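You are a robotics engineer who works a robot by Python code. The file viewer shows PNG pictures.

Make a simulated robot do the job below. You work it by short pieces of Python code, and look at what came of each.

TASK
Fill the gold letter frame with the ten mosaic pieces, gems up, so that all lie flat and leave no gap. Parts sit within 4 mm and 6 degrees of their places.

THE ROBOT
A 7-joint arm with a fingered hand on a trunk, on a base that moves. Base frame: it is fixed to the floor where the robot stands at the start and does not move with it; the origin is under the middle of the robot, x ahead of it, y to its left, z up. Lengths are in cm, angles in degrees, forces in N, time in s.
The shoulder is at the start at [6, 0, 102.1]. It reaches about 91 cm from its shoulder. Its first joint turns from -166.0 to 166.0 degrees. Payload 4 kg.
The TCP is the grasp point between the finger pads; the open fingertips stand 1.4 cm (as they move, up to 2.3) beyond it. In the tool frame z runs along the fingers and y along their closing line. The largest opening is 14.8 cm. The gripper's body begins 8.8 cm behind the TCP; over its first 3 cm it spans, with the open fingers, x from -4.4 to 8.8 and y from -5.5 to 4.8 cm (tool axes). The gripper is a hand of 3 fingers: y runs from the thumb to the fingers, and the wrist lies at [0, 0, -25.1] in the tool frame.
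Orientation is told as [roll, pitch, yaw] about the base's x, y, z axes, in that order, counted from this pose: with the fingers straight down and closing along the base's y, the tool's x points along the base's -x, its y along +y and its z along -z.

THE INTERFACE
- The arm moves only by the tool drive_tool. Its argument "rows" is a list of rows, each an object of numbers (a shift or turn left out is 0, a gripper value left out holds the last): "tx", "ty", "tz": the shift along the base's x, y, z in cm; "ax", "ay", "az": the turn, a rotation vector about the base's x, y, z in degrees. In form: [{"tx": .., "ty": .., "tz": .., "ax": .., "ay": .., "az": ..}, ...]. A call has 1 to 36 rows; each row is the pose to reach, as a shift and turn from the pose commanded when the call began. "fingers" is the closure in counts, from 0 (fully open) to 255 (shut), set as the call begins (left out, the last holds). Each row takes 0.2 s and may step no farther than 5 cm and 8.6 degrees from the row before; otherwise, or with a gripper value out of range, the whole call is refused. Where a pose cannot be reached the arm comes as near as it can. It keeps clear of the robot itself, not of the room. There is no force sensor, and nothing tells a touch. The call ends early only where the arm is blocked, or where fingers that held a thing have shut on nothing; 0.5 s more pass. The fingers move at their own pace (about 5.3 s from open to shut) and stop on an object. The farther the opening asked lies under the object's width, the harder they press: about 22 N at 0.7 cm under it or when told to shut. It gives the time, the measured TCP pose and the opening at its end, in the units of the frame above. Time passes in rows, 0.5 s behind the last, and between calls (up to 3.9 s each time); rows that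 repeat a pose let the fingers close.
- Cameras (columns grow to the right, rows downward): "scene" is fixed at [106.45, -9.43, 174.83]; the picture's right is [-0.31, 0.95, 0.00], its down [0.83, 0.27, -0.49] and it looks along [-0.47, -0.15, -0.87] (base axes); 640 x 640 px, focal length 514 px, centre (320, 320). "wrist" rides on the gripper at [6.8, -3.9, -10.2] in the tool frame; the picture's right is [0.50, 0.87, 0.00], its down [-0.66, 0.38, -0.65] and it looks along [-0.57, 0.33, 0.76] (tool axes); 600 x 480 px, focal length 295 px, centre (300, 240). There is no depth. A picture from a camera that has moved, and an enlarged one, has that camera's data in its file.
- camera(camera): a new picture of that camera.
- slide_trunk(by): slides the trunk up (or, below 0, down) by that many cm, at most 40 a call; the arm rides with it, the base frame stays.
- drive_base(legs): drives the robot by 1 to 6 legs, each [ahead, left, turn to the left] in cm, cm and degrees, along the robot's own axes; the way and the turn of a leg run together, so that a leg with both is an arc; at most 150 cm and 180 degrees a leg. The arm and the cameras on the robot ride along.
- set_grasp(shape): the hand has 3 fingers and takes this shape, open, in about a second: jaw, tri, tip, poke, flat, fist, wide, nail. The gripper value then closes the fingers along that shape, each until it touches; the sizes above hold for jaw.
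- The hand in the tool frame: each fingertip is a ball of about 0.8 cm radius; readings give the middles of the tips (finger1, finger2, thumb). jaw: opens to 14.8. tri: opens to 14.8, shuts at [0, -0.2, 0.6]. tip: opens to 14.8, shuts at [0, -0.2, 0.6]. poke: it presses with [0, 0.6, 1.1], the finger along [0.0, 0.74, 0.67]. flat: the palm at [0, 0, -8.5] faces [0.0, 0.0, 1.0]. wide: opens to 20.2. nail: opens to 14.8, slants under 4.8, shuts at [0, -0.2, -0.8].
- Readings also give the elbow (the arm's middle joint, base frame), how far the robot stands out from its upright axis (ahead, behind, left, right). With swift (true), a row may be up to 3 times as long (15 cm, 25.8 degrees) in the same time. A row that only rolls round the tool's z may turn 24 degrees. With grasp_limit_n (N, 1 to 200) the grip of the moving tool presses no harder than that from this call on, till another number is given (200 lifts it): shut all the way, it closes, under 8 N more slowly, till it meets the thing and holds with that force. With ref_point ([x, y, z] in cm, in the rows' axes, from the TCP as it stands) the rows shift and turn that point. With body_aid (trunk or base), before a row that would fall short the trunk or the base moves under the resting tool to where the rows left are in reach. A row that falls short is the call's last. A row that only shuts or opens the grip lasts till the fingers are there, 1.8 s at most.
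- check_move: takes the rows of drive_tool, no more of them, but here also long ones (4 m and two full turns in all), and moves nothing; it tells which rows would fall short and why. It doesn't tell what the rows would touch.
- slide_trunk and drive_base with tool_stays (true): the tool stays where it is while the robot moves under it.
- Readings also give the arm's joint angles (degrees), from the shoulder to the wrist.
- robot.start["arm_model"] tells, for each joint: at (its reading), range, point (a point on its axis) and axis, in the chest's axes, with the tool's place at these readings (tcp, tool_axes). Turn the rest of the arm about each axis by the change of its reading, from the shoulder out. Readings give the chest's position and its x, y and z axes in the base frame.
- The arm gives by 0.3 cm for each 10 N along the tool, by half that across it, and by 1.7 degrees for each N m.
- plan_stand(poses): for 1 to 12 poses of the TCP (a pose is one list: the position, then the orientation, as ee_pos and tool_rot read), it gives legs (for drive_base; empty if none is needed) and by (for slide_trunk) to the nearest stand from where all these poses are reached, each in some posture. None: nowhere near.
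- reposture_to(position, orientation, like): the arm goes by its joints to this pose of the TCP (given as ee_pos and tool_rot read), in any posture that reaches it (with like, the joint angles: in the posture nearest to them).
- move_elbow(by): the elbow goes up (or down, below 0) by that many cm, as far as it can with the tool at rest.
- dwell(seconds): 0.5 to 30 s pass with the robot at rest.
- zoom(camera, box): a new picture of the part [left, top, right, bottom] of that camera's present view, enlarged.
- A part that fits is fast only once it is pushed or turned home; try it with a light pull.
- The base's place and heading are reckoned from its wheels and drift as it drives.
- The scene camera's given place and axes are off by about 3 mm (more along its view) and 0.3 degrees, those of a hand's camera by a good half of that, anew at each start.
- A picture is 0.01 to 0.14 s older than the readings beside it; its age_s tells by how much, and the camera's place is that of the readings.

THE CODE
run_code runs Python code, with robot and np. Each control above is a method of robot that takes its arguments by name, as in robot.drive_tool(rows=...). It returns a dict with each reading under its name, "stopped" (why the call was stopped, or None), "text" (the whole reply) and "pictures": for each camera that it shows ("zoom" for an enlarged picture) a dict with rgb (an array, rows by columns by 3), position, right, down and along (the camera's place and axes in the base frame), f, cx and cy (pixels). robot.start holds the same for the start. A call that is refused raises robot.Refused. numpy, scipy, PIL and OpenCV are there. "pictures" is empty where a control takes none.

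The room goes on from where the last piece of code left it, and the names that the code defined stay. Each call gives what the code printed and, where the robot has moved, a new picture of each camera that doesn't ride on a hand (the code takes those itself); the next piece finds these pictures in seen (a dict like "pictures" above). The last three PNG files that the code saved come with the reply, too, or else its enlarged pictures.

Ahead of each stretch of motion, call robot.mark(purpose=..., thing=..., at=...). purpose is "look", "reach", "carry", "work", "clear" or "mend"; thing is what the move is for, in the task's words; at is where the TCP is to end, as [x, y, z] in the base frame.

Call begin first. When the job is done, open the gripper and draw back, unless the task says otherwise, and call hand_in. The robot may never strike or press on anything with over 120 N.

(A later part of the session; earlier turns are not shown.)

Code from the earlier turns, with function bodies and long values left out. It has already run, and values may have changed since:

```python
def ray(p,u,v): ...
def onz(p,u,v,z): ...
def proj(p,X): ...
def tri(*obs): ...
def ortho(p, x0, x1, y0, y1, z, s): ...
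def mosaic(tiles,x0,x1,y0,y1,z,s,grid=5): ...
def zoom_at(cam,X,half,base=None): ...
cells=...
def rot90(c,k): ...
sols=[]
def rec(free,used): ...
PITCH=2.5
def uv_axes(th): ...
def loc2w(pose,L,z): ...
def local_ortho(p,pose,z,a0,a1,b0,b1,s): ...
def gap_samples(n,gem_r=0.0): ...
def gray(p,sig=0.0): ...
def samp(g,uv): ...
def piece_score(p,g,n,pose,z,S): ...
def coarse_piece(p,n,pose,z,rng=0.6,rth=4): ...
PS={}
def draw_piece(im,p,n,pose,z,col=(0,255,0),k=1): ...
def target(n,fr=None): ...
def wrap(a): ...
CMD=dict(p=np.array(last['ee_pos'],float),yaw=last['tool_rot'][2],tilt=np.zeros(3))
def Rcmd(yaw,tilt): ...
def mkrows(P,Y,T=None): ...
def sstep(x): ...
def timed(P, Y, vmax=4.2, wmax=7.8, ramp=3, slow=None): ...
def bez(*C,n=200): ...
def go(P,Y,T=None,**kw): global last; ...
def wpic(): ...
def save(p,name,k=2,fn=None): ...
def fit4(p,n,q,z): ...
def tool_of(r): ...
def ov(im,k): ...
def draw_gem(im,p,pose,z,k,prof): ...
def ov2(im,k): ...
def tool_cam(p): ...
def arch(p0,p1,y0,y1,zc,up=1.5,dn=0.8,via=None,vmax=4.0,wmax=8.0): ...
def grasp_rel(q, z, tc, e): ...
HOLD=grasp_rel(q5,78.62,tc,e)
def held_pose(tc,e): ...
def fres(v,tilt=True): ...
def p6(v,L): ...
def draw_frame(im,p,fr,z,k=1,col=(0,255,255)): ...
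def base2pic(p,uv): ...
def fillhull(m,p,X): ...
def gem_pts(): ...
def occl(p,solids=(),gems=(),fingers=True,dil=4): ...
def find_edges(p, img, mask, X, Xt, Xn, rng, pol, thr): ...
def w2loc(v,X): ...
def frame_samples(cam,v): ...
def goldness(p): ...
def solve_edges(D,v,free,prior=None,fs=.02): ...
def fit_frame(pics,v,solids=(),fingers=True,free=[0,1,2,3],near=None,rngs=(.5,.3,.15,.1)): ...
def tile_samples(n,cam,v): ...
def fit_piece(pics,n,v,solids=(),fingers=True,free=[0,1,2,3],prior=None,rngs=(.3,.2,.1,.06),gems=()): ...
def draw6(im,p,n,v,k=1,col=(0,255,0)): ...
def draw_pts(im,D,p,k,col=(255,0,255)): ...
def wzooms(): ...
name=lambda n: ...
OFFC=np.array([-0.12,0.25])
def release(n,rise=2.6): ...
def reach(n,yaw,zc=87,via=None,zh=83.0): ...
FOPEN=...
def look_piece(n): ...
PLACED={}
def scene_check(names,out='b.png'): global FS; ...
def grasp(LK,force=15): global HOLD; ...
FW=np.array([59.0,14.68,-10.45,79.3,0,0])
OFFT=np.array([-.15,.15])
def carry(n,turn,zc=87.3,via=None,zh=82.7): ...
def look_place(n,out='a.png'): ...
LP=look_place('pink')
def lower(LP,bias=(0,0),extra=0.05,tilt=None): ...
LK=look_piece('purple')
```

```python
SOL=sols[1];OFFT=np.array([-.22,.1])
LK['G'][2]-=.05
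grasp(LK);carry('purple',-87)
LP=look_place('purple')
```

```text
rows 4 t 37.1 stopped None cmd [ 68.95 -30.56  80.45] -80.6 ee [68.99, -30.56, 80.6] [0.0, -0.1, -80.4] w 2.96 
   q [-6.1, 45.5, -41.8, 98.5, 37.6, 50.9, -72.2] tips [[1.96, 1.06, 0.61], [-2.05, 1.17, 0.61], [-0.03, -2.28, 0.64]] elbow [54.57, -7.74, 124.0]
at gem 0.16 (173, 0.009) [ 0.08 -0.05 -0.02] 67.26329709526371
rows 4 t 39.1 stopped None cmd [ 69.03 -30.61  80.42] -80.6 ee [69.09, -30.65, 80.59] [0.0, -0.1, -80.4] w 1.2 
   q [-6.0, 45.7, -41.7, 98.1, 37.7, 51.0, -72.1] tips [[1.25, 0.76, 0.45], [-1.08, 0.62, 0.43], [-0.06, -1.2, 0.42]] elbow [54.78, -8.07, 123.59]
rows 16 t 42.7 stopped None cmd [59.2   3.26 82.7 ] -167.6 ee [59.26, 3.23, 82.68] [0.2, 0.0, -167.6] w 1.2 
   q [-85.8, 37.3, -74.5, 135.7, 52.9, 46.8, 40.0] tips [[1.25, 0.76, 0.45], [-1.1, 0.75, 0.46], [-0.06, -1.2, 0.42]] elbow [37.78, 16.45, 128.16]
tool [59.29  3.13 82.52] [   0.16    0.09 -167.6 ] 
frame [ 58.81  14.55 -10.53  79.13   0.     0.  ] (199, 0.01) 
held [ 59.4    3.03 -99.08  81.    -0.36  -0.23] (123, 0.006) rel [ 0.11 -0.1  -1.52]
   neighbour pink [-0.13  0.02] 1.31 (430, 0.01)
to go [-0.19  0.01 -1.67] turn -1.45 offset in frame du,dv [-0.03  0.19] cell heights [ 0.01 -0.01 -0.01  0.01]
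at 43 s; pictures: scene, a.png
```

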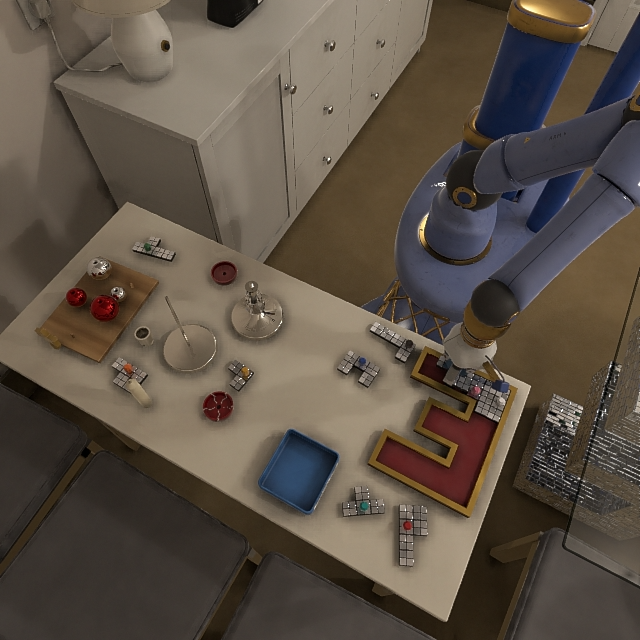

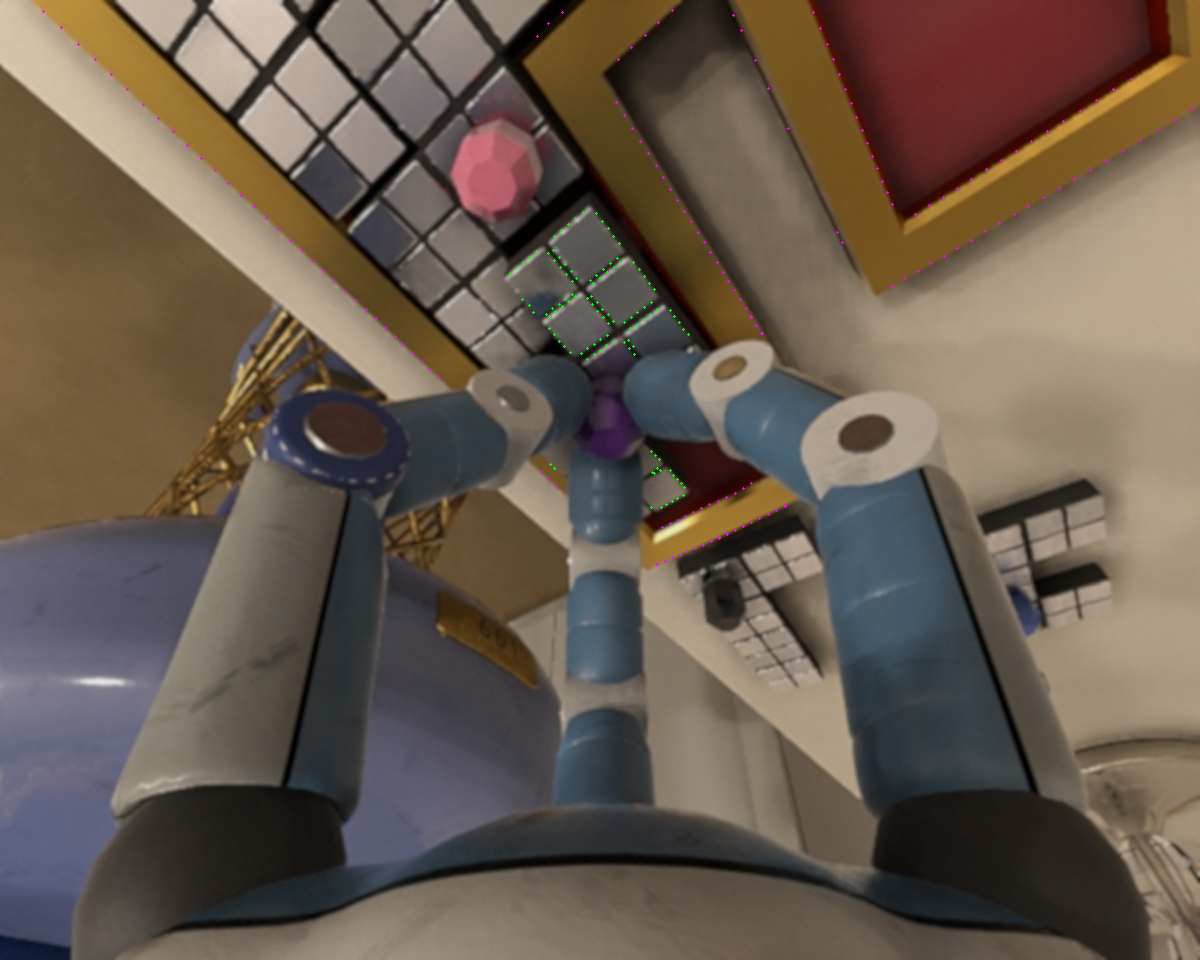

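```python
lower(LP,(-.02,.03),extra=0)
LQ=look_place('purple','c.png')
def seated(LQ): return LQ['ok'] and LQ['d'][2]>-.25 and np.abs(LQ['d'][:2]).max()<.2 and abs(LQ['dth'])<2 and np.abs(LQ['hv'][4:]).max()<3
assert seated(LQ)
for a in(-174.6,-39.6,5.4):
  for b in (a+187,a-173):
    P=[CMD['p']+[0,0,5],np.r_[PS['yellow'][:2],85],np.r_[PS['yellow'][:2],80.3],np.r_[(PS['yellow'][:2]+target('yellow')[:2])/2,87],np.r_[target('yellow')[:2],85],np.r_[target('yellow')[:2],81]]
    print(a,b,robot.check_move(rows=mkrows(P,[CMD['yaw'],a,a,(a+b)/2,b,b]))['text'][:300])
```

```text
rows 6 t 44.1 stopped None cmd [59.04  3.29 81.03] -169.1 ee [59.08, 3.32, 81.27] [0.1, 0.0, -169.1] w 1.21 
   q [-83.3, 38.4, -71.0, 136.6, 56.2, 44.8, 38.9] tips [[1.25, 0.76, 0.45], [-1.1, 0.75, 0.46], [-0.06, -1.2, 0.42]] elbow [38.34, 16.83, 127.57]
tool [59.16  3.05 80.93] [   0.06    0.11 -169.  ] 
frame [ 58.88  14.51 -10.56  79.08   0.     0.  ] (197, 0.013) 
held [  59.26    2.95 -100.38   79.4     0.12   -0.03] (125, 0.006) rel [ 0.1  -0.11 -1.53]
   neighbour pink [-0.09 -0.01] 0.47 (395, 0.009)
to go [ 0.01  0.04 -0.12] turn -0.18 offset in frame du,dv [ 0.04 -0.01] cell heights [ 0.    0.01 -0.   -0.01]
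-174.6 12.400000000000006 every row is in reach
fingertips at the last pose, as now bent (base frame): [[58.5, -1.7, 80.6], [60.8, -1.2, 80.6], [60.1, -3.3, 80.6]]
-174.6 -347.6 would fall short: row 5, 6 (row 5: joint 6, 7 at its end (1 is at the shoulder); short by 2.2 cm and 10.0 degrees; another posture of the arm reaches the last pose; with body_aid the robot looks for a place from which the rows are in reach)
fingertips at the last pose, as now bent (base frame): [[58
-39.6 147.4 every row is in reach
fingertips at the last pose, as now bent (base frame): [[60.5, -3.3, 80.6], [58.6, -2.1, 80.6], [60.5, -1.1, 80.6]]
-39.6 -212.6 every row is in reach
fingertips at the last pose, as now bent (base frame): [[60.5, -3.3, 80.6], [58.6, -2.1, 80.6], [60.5, -1.1, 80.6]]
5.4 192.4 every row is in reach
fingertips at the last pose, as now bent (base frame): [[61.2, -2.5, 80.6], [58.9, -3.0, 80.6], [59.6, -0.9, 80.6]]
5.4 -167.6 every row is in reach
fingertips at the last pose, as now bent (base frame): [[61.2, -2.5, 80.6], [58.9, -3.0, 80.6], [59.6, -0.9, 80.6]]
at 44 s; pictures: scene, c.png
```

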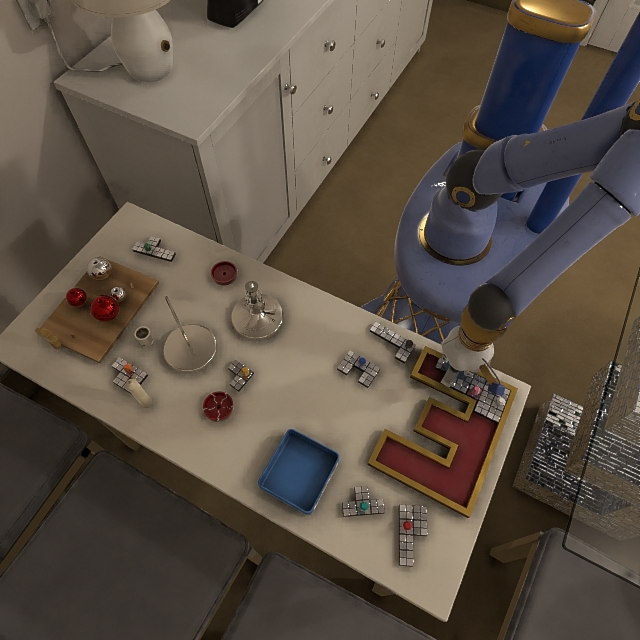

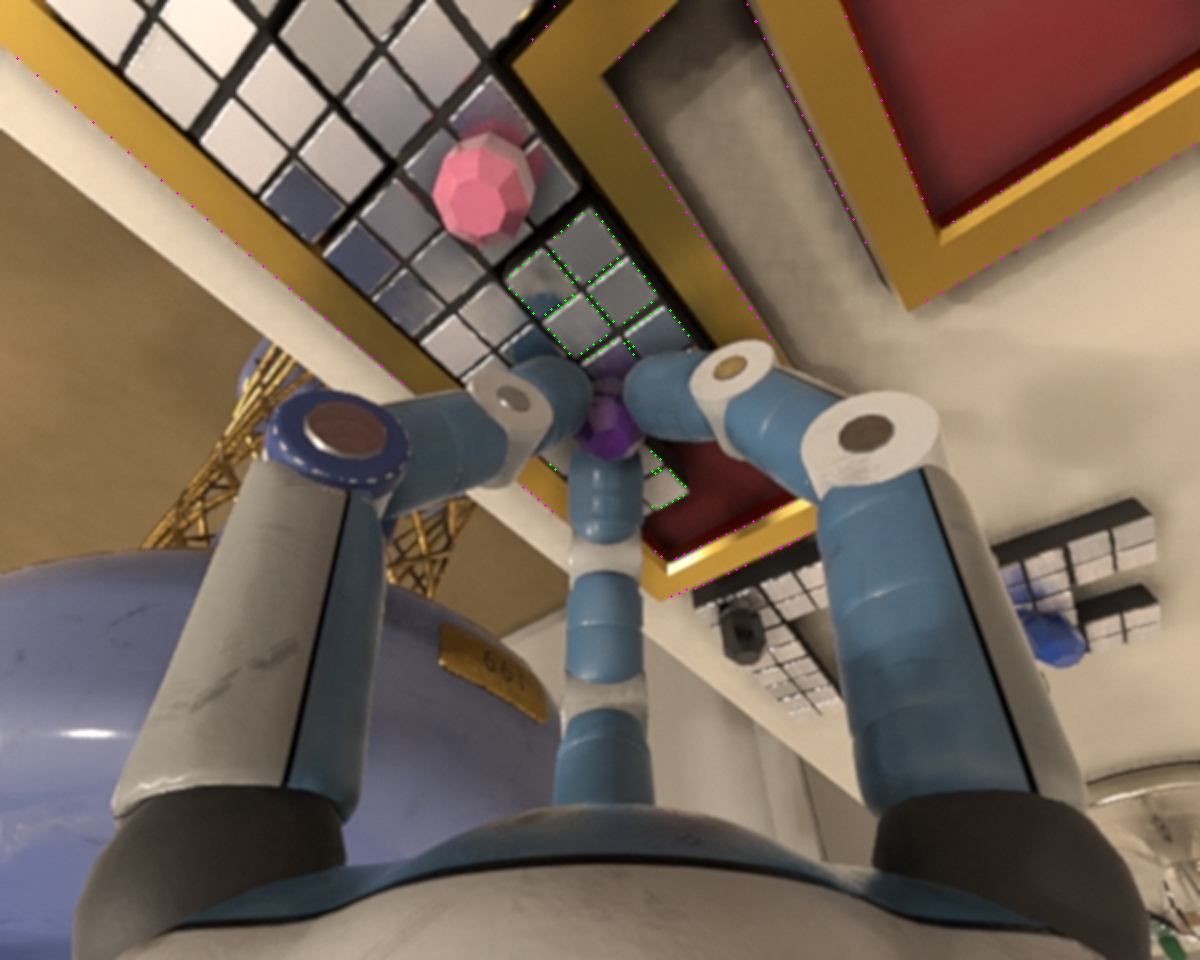

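```python
release('purple');reach('yellow',-220)
LK=look_piece('yellow')
scene_check(['white','pink','purple'])
```

```text
rows 6 t 46.5 stopped None cmd [59.04  3.29 83.63] -169.1 ee [59.05, 3.28, 83.6] [0.1, 0.1, -169.1] w 2.97 
   q [-87.9, 36.2, -76.8, 135.9, 51.0, 47.5, 42.7] tips [[2.05, 1.16, 0.6], [-2.06, 1.21, 0.59], [0.02, -2.39, 0.58]] elbow [36.77, 16.06, 128.69]
rows 13 t 49.5 stopped None cmd [ 71.43 -36.56  83.  ] -219.6 ee [71.39, -36.78, 83.12] [-0.1, -0.1, 140.6] w 2.95 
   q [-8.0, 61.8, -63.8, 82.1, 56.6, 71.5, 57.1] tips [[2.05, 1.16, 0.6], [-2.02, 1.2, 0.62], [0.02, -2.39, 0.58]] elbow [59.26, -7.71, 116.68]
yellow score 0.21 [ 71.44 -36.87 -17.44  78.65   0.     0.  ] (135, 0.008) rel [-0.07  0.05 -4.05] dyaw -157.9 in cmd [ 71.36 -36.51  78.95] scene [ 71.55 -36.81 -17.1 ]
frame [ 58.91  14.69 -10.16  79.1    0.     0.  ] (1299, 0.019)
   white du,dv,dth [-0.08 -0.04 -0.19] (265, 0.009) 0.39
   pink du,dv,dth [-0.18 -0.06 -0.25] (345, 0.009) 0.38
   purple du,dv,dth [ 0.11 -0.11  0.14] (267, 0.007) 0.25
at 50 s; pictures: scene, a.png, b.png
```

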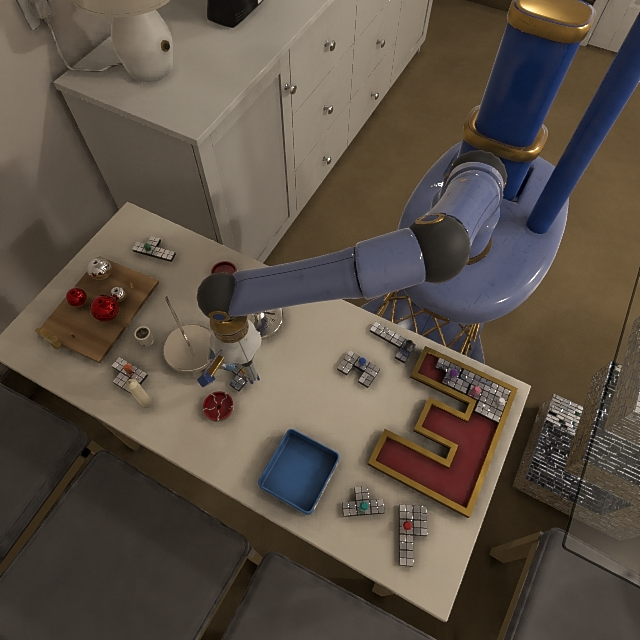

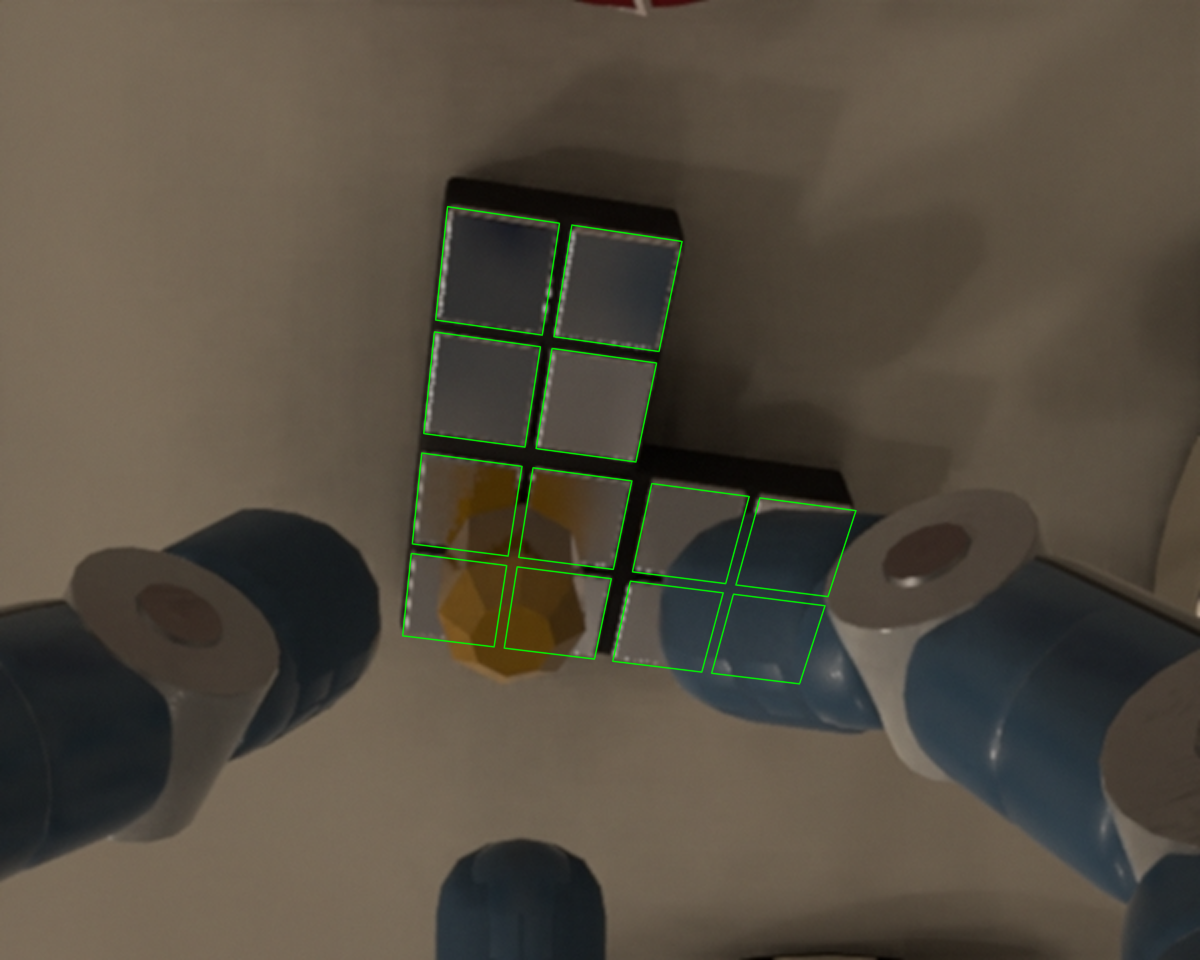

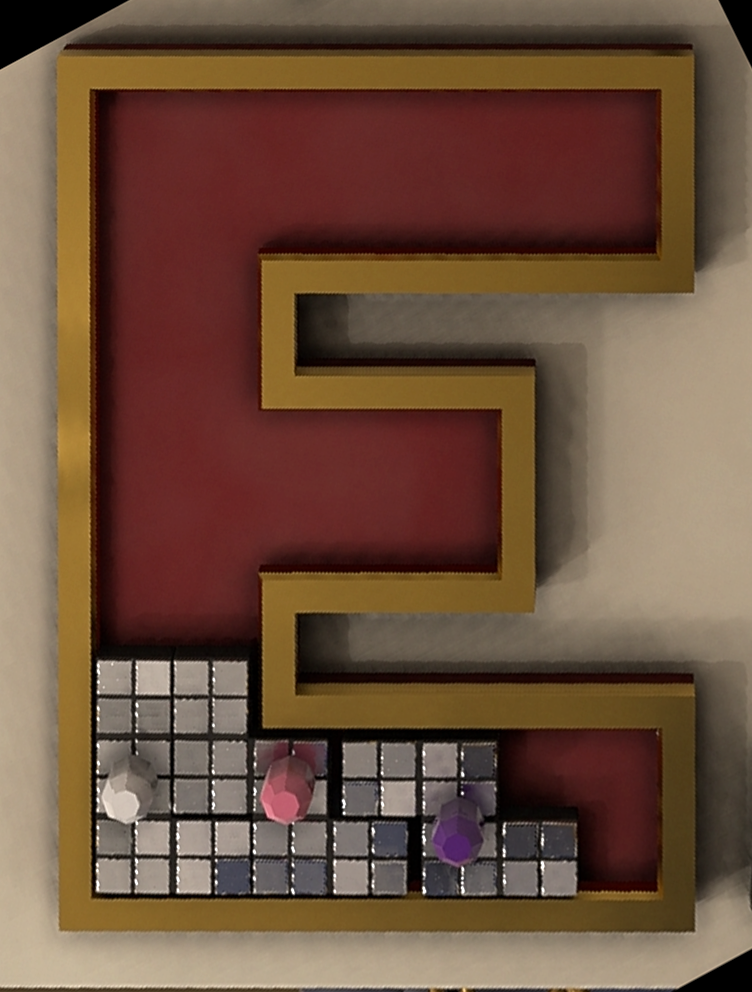

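```python
GZ=1.72
def grasp(LK,force=15):
    n=LK['n'];p0=CMD['p'].copy();G=LK['G']+[0,0,GZ-1.63-.05];y0=CMD['yaw']
    P=[np.r_[p0[:2]+(G-p0)[:2]*a,p0[2]+(G-p0)[2]*b] for a,b in((.6,.25),(1,.62),(1,.9),(1,1))]
    r=go(P,[y0+(LK['yaw']-y0)*a for a in(.6,1,1,1)])
    W=wpic();tc,Rt,e=tool_cam(W)
    q0=np.r_[tc[:2],e[2]+LK['dth']];z0=tc[2]-GZ
    Wz=zoom_at('wrist',loc2w(q0,np.mean(cells[n],0)*PITCH,z0),110,W)
    q,s=coarse_piece(Wz,n,q0,z0,.36,2)
    v,st,D=fit_piece([Wz],n,[*q,z0,0,0],fingers=FOPEN,rngs=(.2,.1,.06))
    d=v[[0,1,3]]-tc+[0,0,GZ];print('at gem',round(s,2),st,d,wrap(v[2]-e[2]))
    if r['stopped'] or s<.1 or st[1]>.02 or np.abs(d).max()>.5:
        save(Wz,'a.png',2,lambda im,k:draw6(im,Wz,n,v,k));raise RuntimeError('piece not where expected')
    r=go([CMD['p']+d]*4,[CMD['yaw']]*4,fingers=255,grasp_limit_n=force)
    global HOLD
    HOLD=dict(n=n,d=np.array([-.04,.06,-GZ+.06]),dth=v[2]-e[2])
    assert 0.8<r['width']<1.9 and not r['stopped']
def release(n,rise=2.6):
    p0=CMD['p'].copy()
    robot.mark(purpose='clear',thing=name(n),at=(p0+[0,0,rise]).round(2).tolist())
    P=[p0+[0,0,z] for z in (0,0,0.05,.5,1.5,rise)]
    return go(P,[CMD['yaw']]*len(P),fingers=214)
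def reach(n,yaw,zc=87,via=None,zh=83.0):
    yaw=PS[n][2]+22.5+45*round((yaw-PS[n][2]-22.5)/45)-.2
    H=np.r_[PS[n][:2]+OFFC,zh]
    P,Y=arch(CMD['p'],H,CMD['yaw'],yaw,zc,up=.3,dn=.3,via=via,vmax=4.5)
    robot.mark(purpose='reach',thing=name(n),at=[*H[:2].round(2).tolist(),80.4])
    return go(P,Y,fingers=203)
grasp(LK);carry('yellow',187)
LP=look_place('yellow')
ZB=wzooms();fv=LP['fv']
for m in('purple','pink'):
    Tm=target(m,fv[:3]);v,st,_=fit_piece(ZB,m,[*Tm,fv[3]+.2,0,0],[('yellow',LP['hv'])],free=[0,1,2],rngs=(.3,.2,.1,.06));print(m,w2loc(fv,v)-w2loc(fv,Tm),v,st)
```

```text
rows 4 t 50.7 stopped None cmd [ 71.36 -36.51  80.62] -220.0 ee [71.6, -36.59, 80.8] [0.1, -0.1, 140.0] w 2.95 
   q [-8.2, 64.2, -63.4, 83.1, 59.2, 69.8, 56.4] tips [[2.05, 1.16, 0.6], [-2.02, 1.2, 0.62], [0.02, -2.39, 0.58]] elbow [59.62, -7.89, 115.34]
at gem 0.27 (131, 0.007) [-0.09 -0.1  -0.05] -157.66258798653232
rows 4 t 51.9 stopped None cmd [ 71.26 -36.6   80.56] -220.0 ee [71.39, -36.76, 80.72] [0.0, -0.1, 140.0] w 1.04 
   q [-8.0, 64.2, -63.4, 83.2, 59.2, 69.7, 56.1] tips [[1.04, 0.7, 0.6], [-1.29, 0.74, 0.62], [0.02, -1.15, 0.62]] elbow [59.39, -7.75, 115.44]
rows 28 t 58.0 stopped None cmd [59.52 -1.88 82.7 ] -32.7 ee [59.55, -1.88, 82.83] [0.0, 0.2, -32.9] w 1.03 
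   q [-47.5, 16.5, -37.8, 136.4, 19.5, 32.0, -73.5] tips [[1.04, 0.7, 0.6], [-1.29, 0.74, 0.62], [0.02, -1.15, 0.62]] elbow [40.28, 2.26, 133.67]
tool [59.56 -1.99 82.61] [  0.1    0.23 -32.89] 
frame [ 58.95  14.78 -10.45  79.3    0.     0.  ] (553, 0.014) 
held [  59.59   -1.88 -189.97   81.01    0.81    2.28] (95, 0.005) rel [ 0.03  0.1  -1.6 ]
   neighbour purple [ 0.1  -0.04] 0.18 (243, 0.006)
to go [ 0.13 -0.01 -1.51] turn -0.48 offset in frame du,dv [ 0.02 -0.13] cell heights [0.   0.1  0.02]
purple [ 0.1  -0.04] [  59.31    3.18 -100.26   79.5     0.      0.  ] (243, 0.006)
pink [-0.21  0.02] [  61.56    8.16 -100.76   79.5     0.      0.  ] (327, 0.009)
at 58 s; pictures: scene, a.png
```

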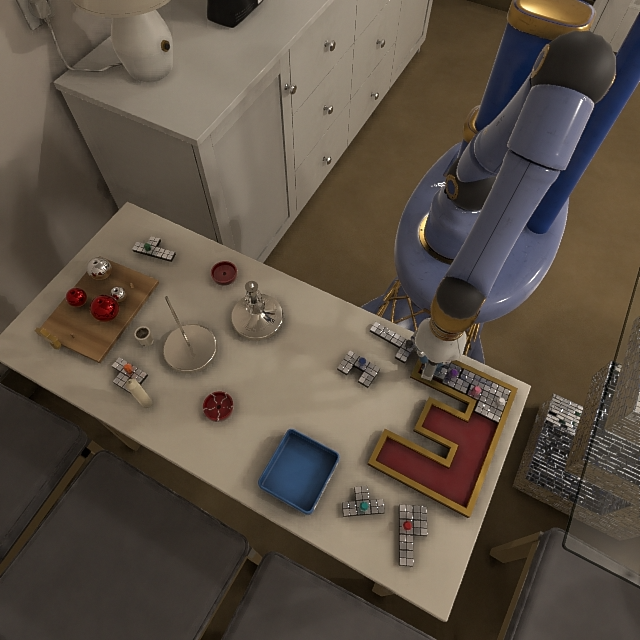

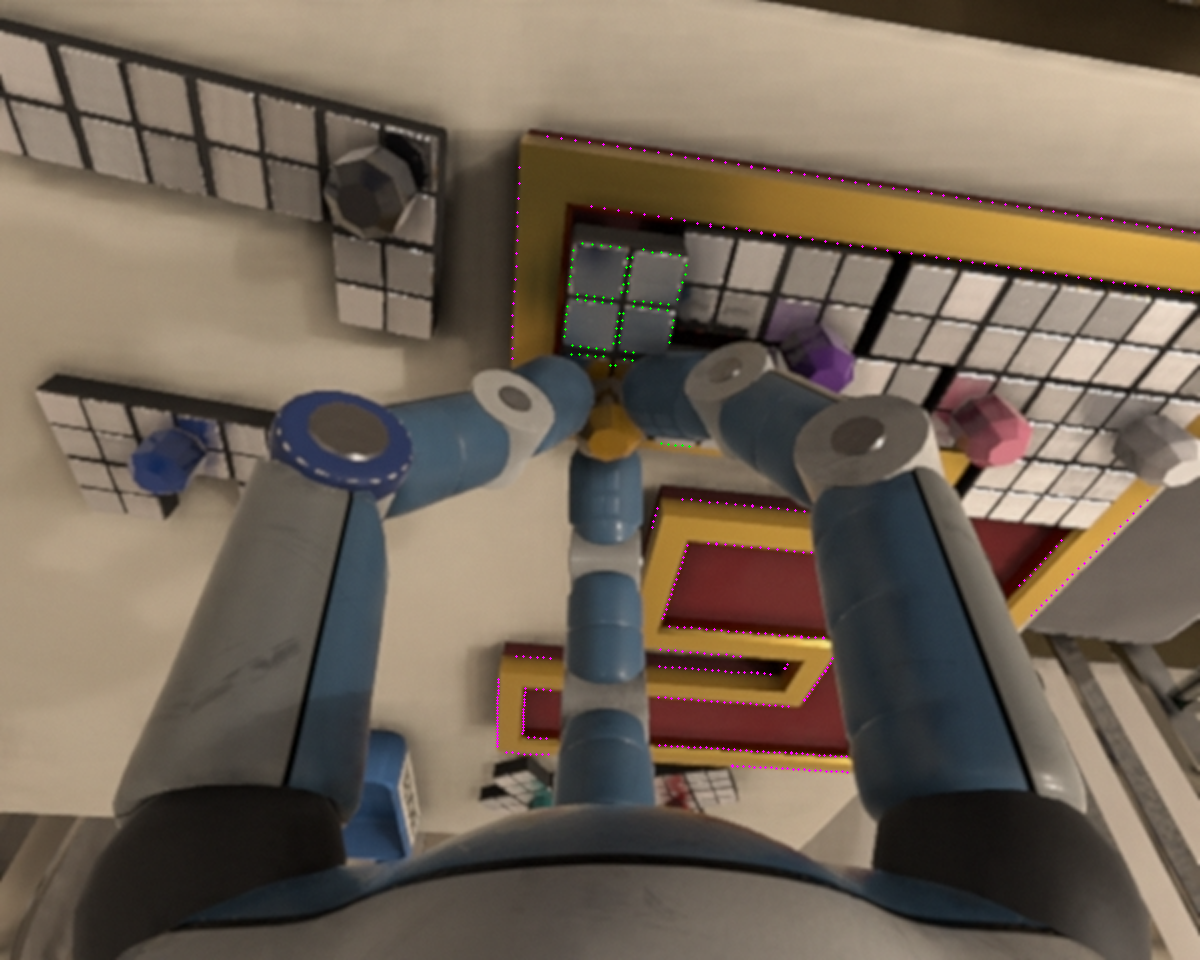

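```python
lower(LP,(.1,0),extra=0)
LQ=look_place('yellow','c.png')
assert seated(LQ)
release('yellow');reach('black',7,zc=85.3)
LK=look_piece('black')
scene_check(['white','pink','purple','yellow'])
```

```text
rows 6 t 59.5 stopped None cmd [59.63 -1.99 81.19] -33.2 ee [59.64, -2.08, 81.33] [0.0, 0.2, -33.0] w 1.03 
   q [-44.7, 19.1, -35.2, 136.6, 22.9, 29.7, -76.7] tips [[1.15, 0.58, 0.62], [-1.12, 0.69, 0.57], [0.02, -1.15, 0.62]] elbow [41.44, 2.84, 133.1]
tool [59.6  -2.11 81.05] [  0.04   0.32 -33.03] 
frame [ 58.85  14.76 -10.48  79.25   0.     0.  ] (460, 0.012) 
held [  59.64   -1.99 -190.21   79.46    1.85    1.98] (96, 0.005) rel [ 0.03  0.11 -1.59]
   neighbour purple [ 0.11 -0.05] 0.17 (209, 0.008)
to go [-0.02  0.06 -0.01] turn -0.27 offset in frame du,dv [0.06 0.03] cell heights [0.   0.1  0.06]
rows 6 t 61.9 stopped None cmd [59.63 -1.99 83.79] -33.2 ee [59.71, -2.14, 83.9] [0.1, 0.1, -33.0] w 2.35 
   q [-50.0, 15.3, -40.9, 135.8, 18.4, 34.0, -72.9] tips [[1.88, 1.0, 0.64], [-1.7, 1.04, 0.55], [0.0, -1.88, 0.66]] elbow [39.34, 2.26, 133.52]
rows 10 t 64.4 stopped None cmd [55.01 -6.53 83.  ] 7.0 ee [54.99, -6.57, 83.2] [0.0, -0.1, 7.2] w 3.0 
   q [-39.0, 9.1, -37.4, 144.6, 11.8, 28.6, -116.2] tips [[2.02, 1.12, 0.56], [-2.06, 1.19, 0.61], [-0.07, -2.29, 0.67]] elbow [36.88, -1.13, 134.89]
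black score 0.27 [ 55.03  -6.6  -15.48  78.56   0.     0.  ] (262, 0.006) rel [ 0.06 -0.03 -4.27] dyaw -22.7 in cmd [55.07 -6.57 78.73] scene [ 55.13  -6.78 -15.27]
frame [ 58.92  14.7  -10.16  79.1    0.     0.  ] (1238, 0.021)
   white du,dv,dth [-0.08 -0.04 -0.19] (265, 0.01) 0.39
   pink du,dv,dth [-0.18 -0.06 -0.23] (348, 0.009) 0.39
   purple du,dv,dth [ 0.11 -0.11  0.13] (267, 0.008) 0.25
   yellow du,dv,dth [0.1  0.05 0.08] (185, 0.01) 0.24
at 64 s; pictures: scene, c.png, a.png, b.png
```

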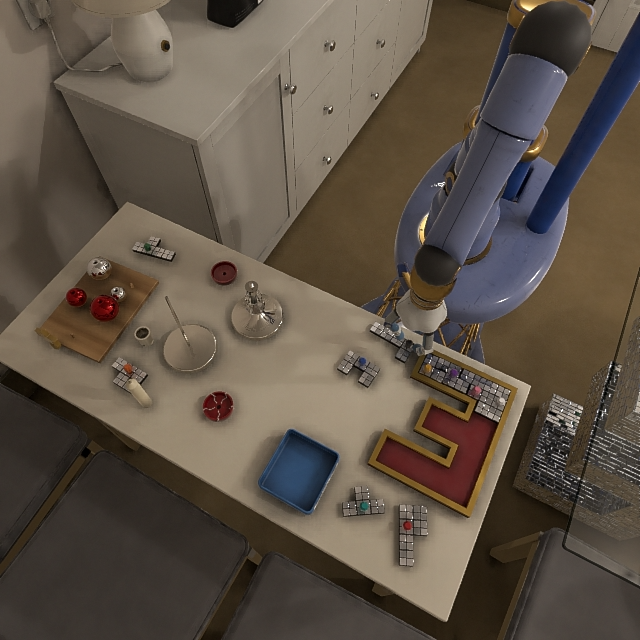

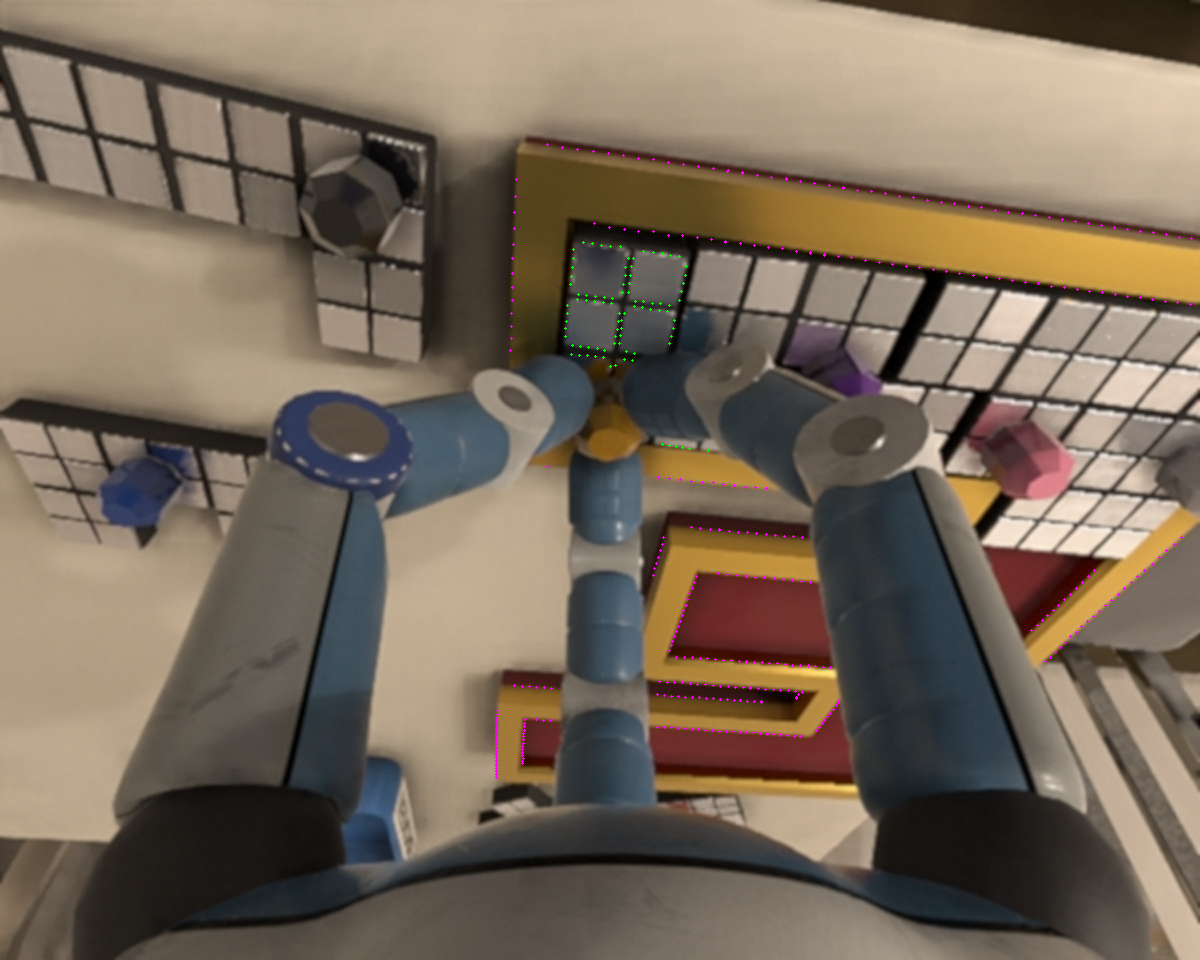

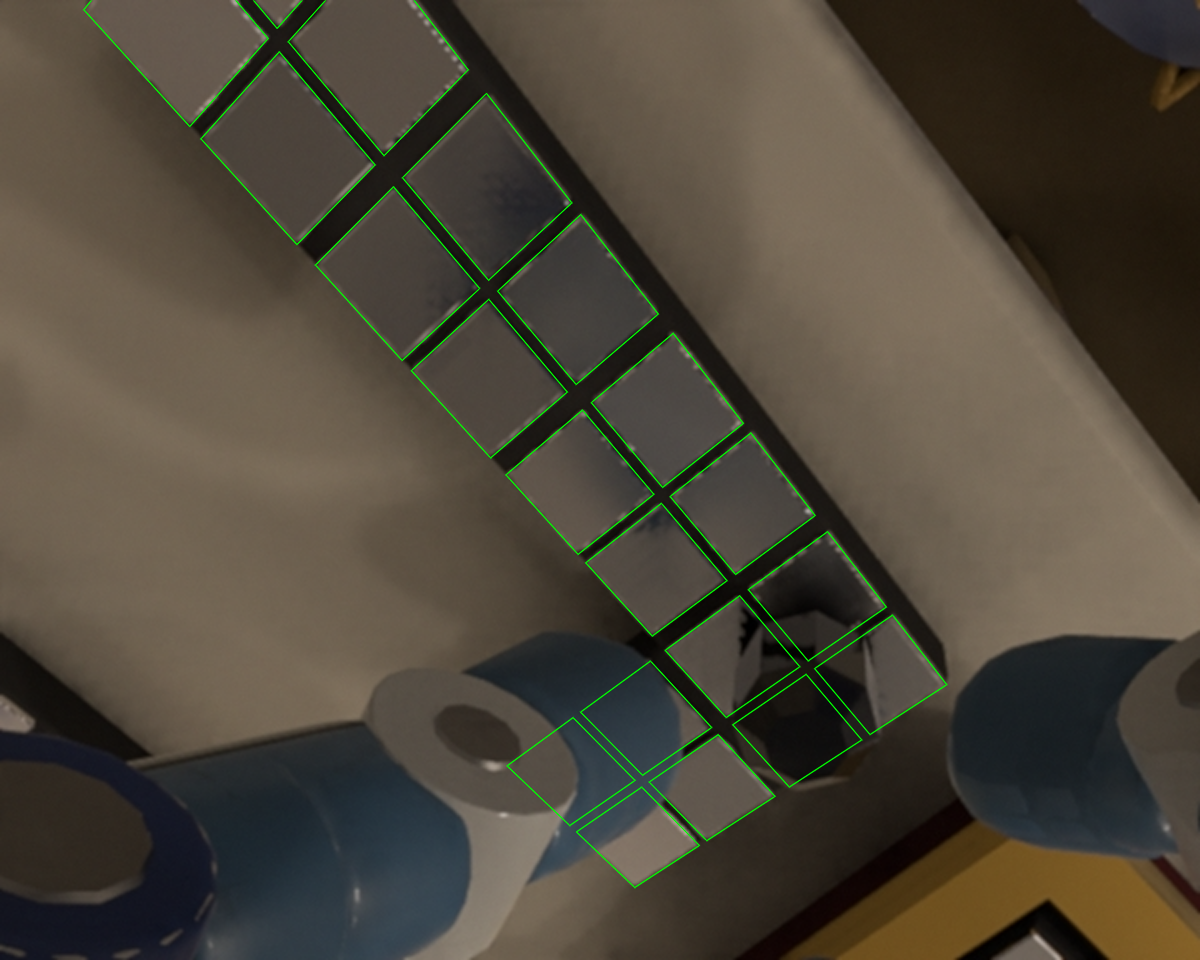

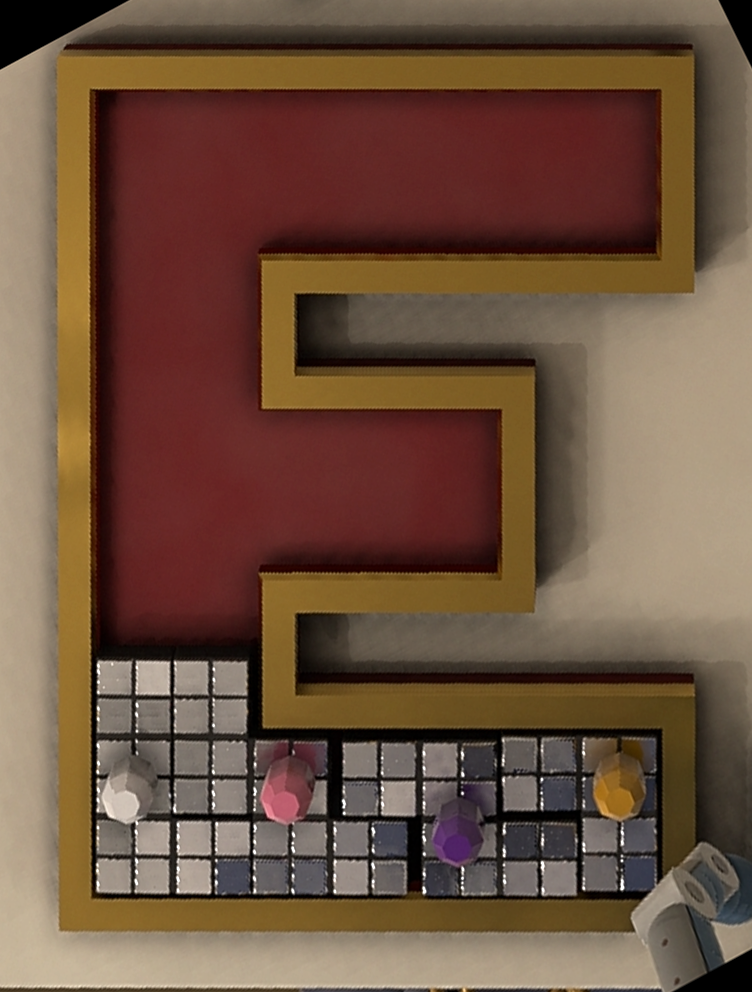

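```python
GZ=1.68
grasp(LK,force=20);OFFT=np.array([-.18,.1]);carry('black',-85,zc=88,zh=83.3)
LP=look_place('black')
```

```text
rows 4 t 65.5 stopped None cmd [55.07 -6.57 80.36] 6.8 ee [55.12, -6.74, 80.46] [0.0, 0.1, 6.8] w 3.0 
   q [-33.7, 14.8, -32.6, 145.2, 20.1, 23.7, -124.0] tips [[2.02, 1.12, 0.56], [-2.06, 1.19, 0.61], [-0.07, -2.29, 0.67]] elbow [39.88, -0.4, 133.63]
at gem 0.27 (270, 0.006) [0.01 0.09 0.05] -22.431874311892557
rows 4 t 66.8 stopped None cmd [55.08 -6.48 80.4 ] 6.8 ee [55.04, -6.56, 80.64] [0.0, 0.0, 6.8] w 1.17 
   q [-34.0, 14.5, -32.7, 145.3, 19.8, 23.8, -123.6] tips [[1.21, 0.69, 0.51], [-1.09, 0.61, 0.62], [-0.05, -1.33, 0.5]] elbow [40.23, -0.59, 133.87]
rows 15 t 70.2 stopped None cmd [74.57 10.6  83.3 ] -77.9 ee [74.62, 10.72, 83.48] [0.2, -0.2, -77.9] w 1.18 
   q [-57.7, 40.8, -41.5, 99.6, 33.0, 52.3, -20.5] tips [[1.21, 0.69, 0.51], [-1.09, 0.61, 0.62], [-0.05, -1.33, 0.5]] elbow [46.89, 12.7, 125.56]
tool [74.49 10.71 83.14] [  0.06   0.02 -77.75] 
frame [ 58.86  14.84 -10.45  79.08   0.     0.  ] (451, 0.019) 
held [ 74.55  10.79 -99.4   81.51   0.72  -0.33] (218, 0.006) rel [ 0.06  0.08 -1.63]
to go [ 0.06 -0.13 -2.22] turn -1.05 offset in frame du,dv [-0.12 -0.08] cell heights [ 0.   -0.03 -0.01 -0.02 -0.03]
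at 70 s; pictures: scene, a.png
```

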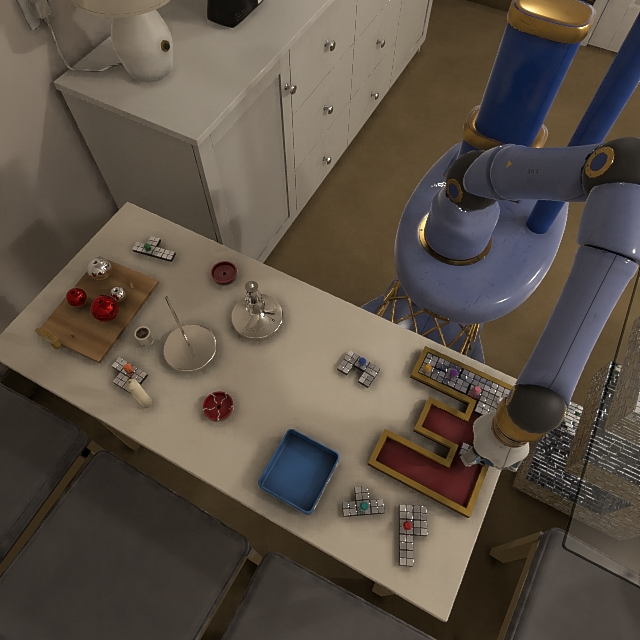

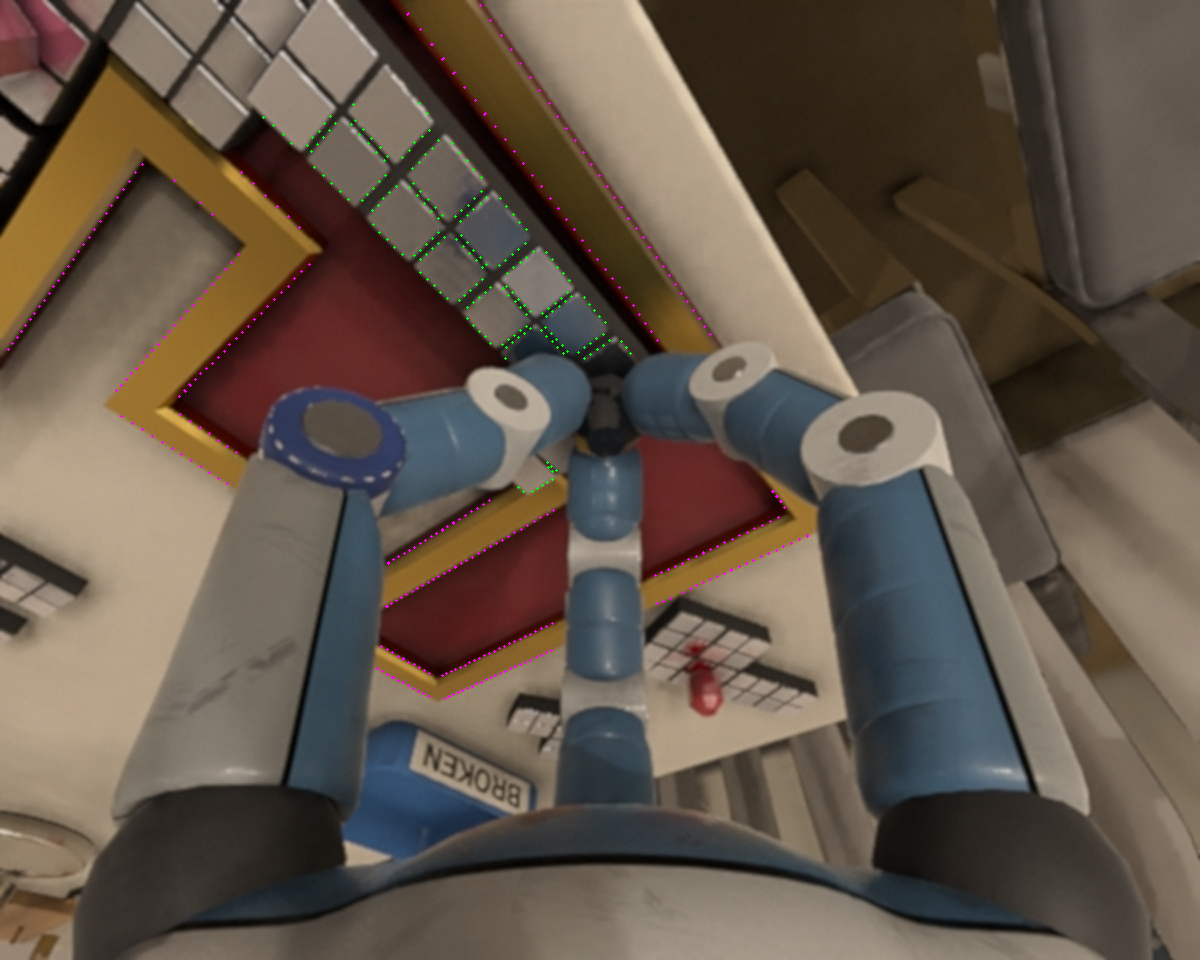

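```python
ZB=wzooms();sol=[(m,np.r_[target(m,FW[:3]),FW[3]+.2,0,0]) for m in PLACED]
fv,stf,D=fit_frame(ZB,LP['fv'],sol+[('black',LP['hv'])],near=LP['hv'],free=[0,1,2,3,4,5],rngs=(.2,.1));print(fv,stf,p6(fv,[1.25,16.25,0]),target('black',LP['fv'][:3]))
assert np.abs(p6(fv,[1.25,16.25,0])[:2]-target('black',LP['fv'][:3])[:2]).max()<.06
lower(LP,(-.02,0),extra=-.03)
LQ=look_place('black','c.png')
assert seated(LQ)
release('black');reach('teal',-90)
LK=look_piece('teal')
scene_check(['black'])
```

```text
[ 58.84  14.82 -10.37  79.13   0.19  -0.03] (454, 0.015) [74.6  10.67 79.12] [  74.61   10.66 -100.45]
rows 6 t 71.6 stopped None cmd [74.64 10.49 81.11] -79.0 ee [74.78, 10.52, 81.34] [0.1, -0.2, -78.8] w 1.22 
   q [-56.4, 42.8, -40.0, 100.1, 34.6, 49.9, -20.8] tips [[1.21, 0.69, 0.51], [-1.09, 0.61, 0.62], [-0.05, -1.33, 0.5]] elbow [47.94, 13.18, 125.12]
tool [74.69 10.56 80.99] [  0.18  -0.04 -78.75] 
frame [ 58.94  14.82 -10.41  79.09   0.     0.  ] (429, 0.011) 
held [  74.73   10.64 -100.53   79.38    0.3    -0.14] (219, 0.005) rel [ 0.04  0.07 -1.61]
to go [-0.03  0.02 -0.09] turn 0.12 offset in frame du,dv [0.01 0.03] cell heights [ 0.   -0.01 -0.   -0.01 -0.01]
rows 6 t 74.0 stopped None cmd [74.64 10.49 83.71] -79.0 ee [74.59, 10.39, 83.91] [0.2, -0.1, -78.8] w 2.33 
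   q [-58.2, 40.5, -42.7, 99.6, 33.3, 53.0, -20.0] tips [[1.67, 1.01, 0.47], [-1.72, 1.04, 0.54], [-0.09, -2.01, 0.64]] elbow [46.98, 12.82, 125.9]
rows 9 t 76.3 stopped None cmd [88.94 -6.69 83.  ] -90.2 ee [88.79, -6.7, 83.28] [-0.1, 0.3, -90.0] w 2.99 
   q [-26.2, 60.1, -40.6, 61.2, 37.1, 70.5, -21.7] tips [[1.94, 1.14, 0.62], [-2.05, 1.05, 0.62], [0.0, -2.25, 0.58]] elbow [59.0, 2.49, 116.26]
teal score 0.2 [89.1  -7.18 22.18 78.62  0.    0.  ] (206, 0.006) rel [ 0.1  -0.33 -4.36] dyaw 112.2 in cmd [89.04 -7.03 78.64] scene [89.06 -6.94 22.49]
frame [ 58.91  14.69 -10.05  79.1    0.     0.  ] (623, 0.015)
   black du,dv,dth [-0.    0.02 -0.21] (351, 0.01) 0.44
at 76 s; pictures: scene, c.png, a.png, b.png
```

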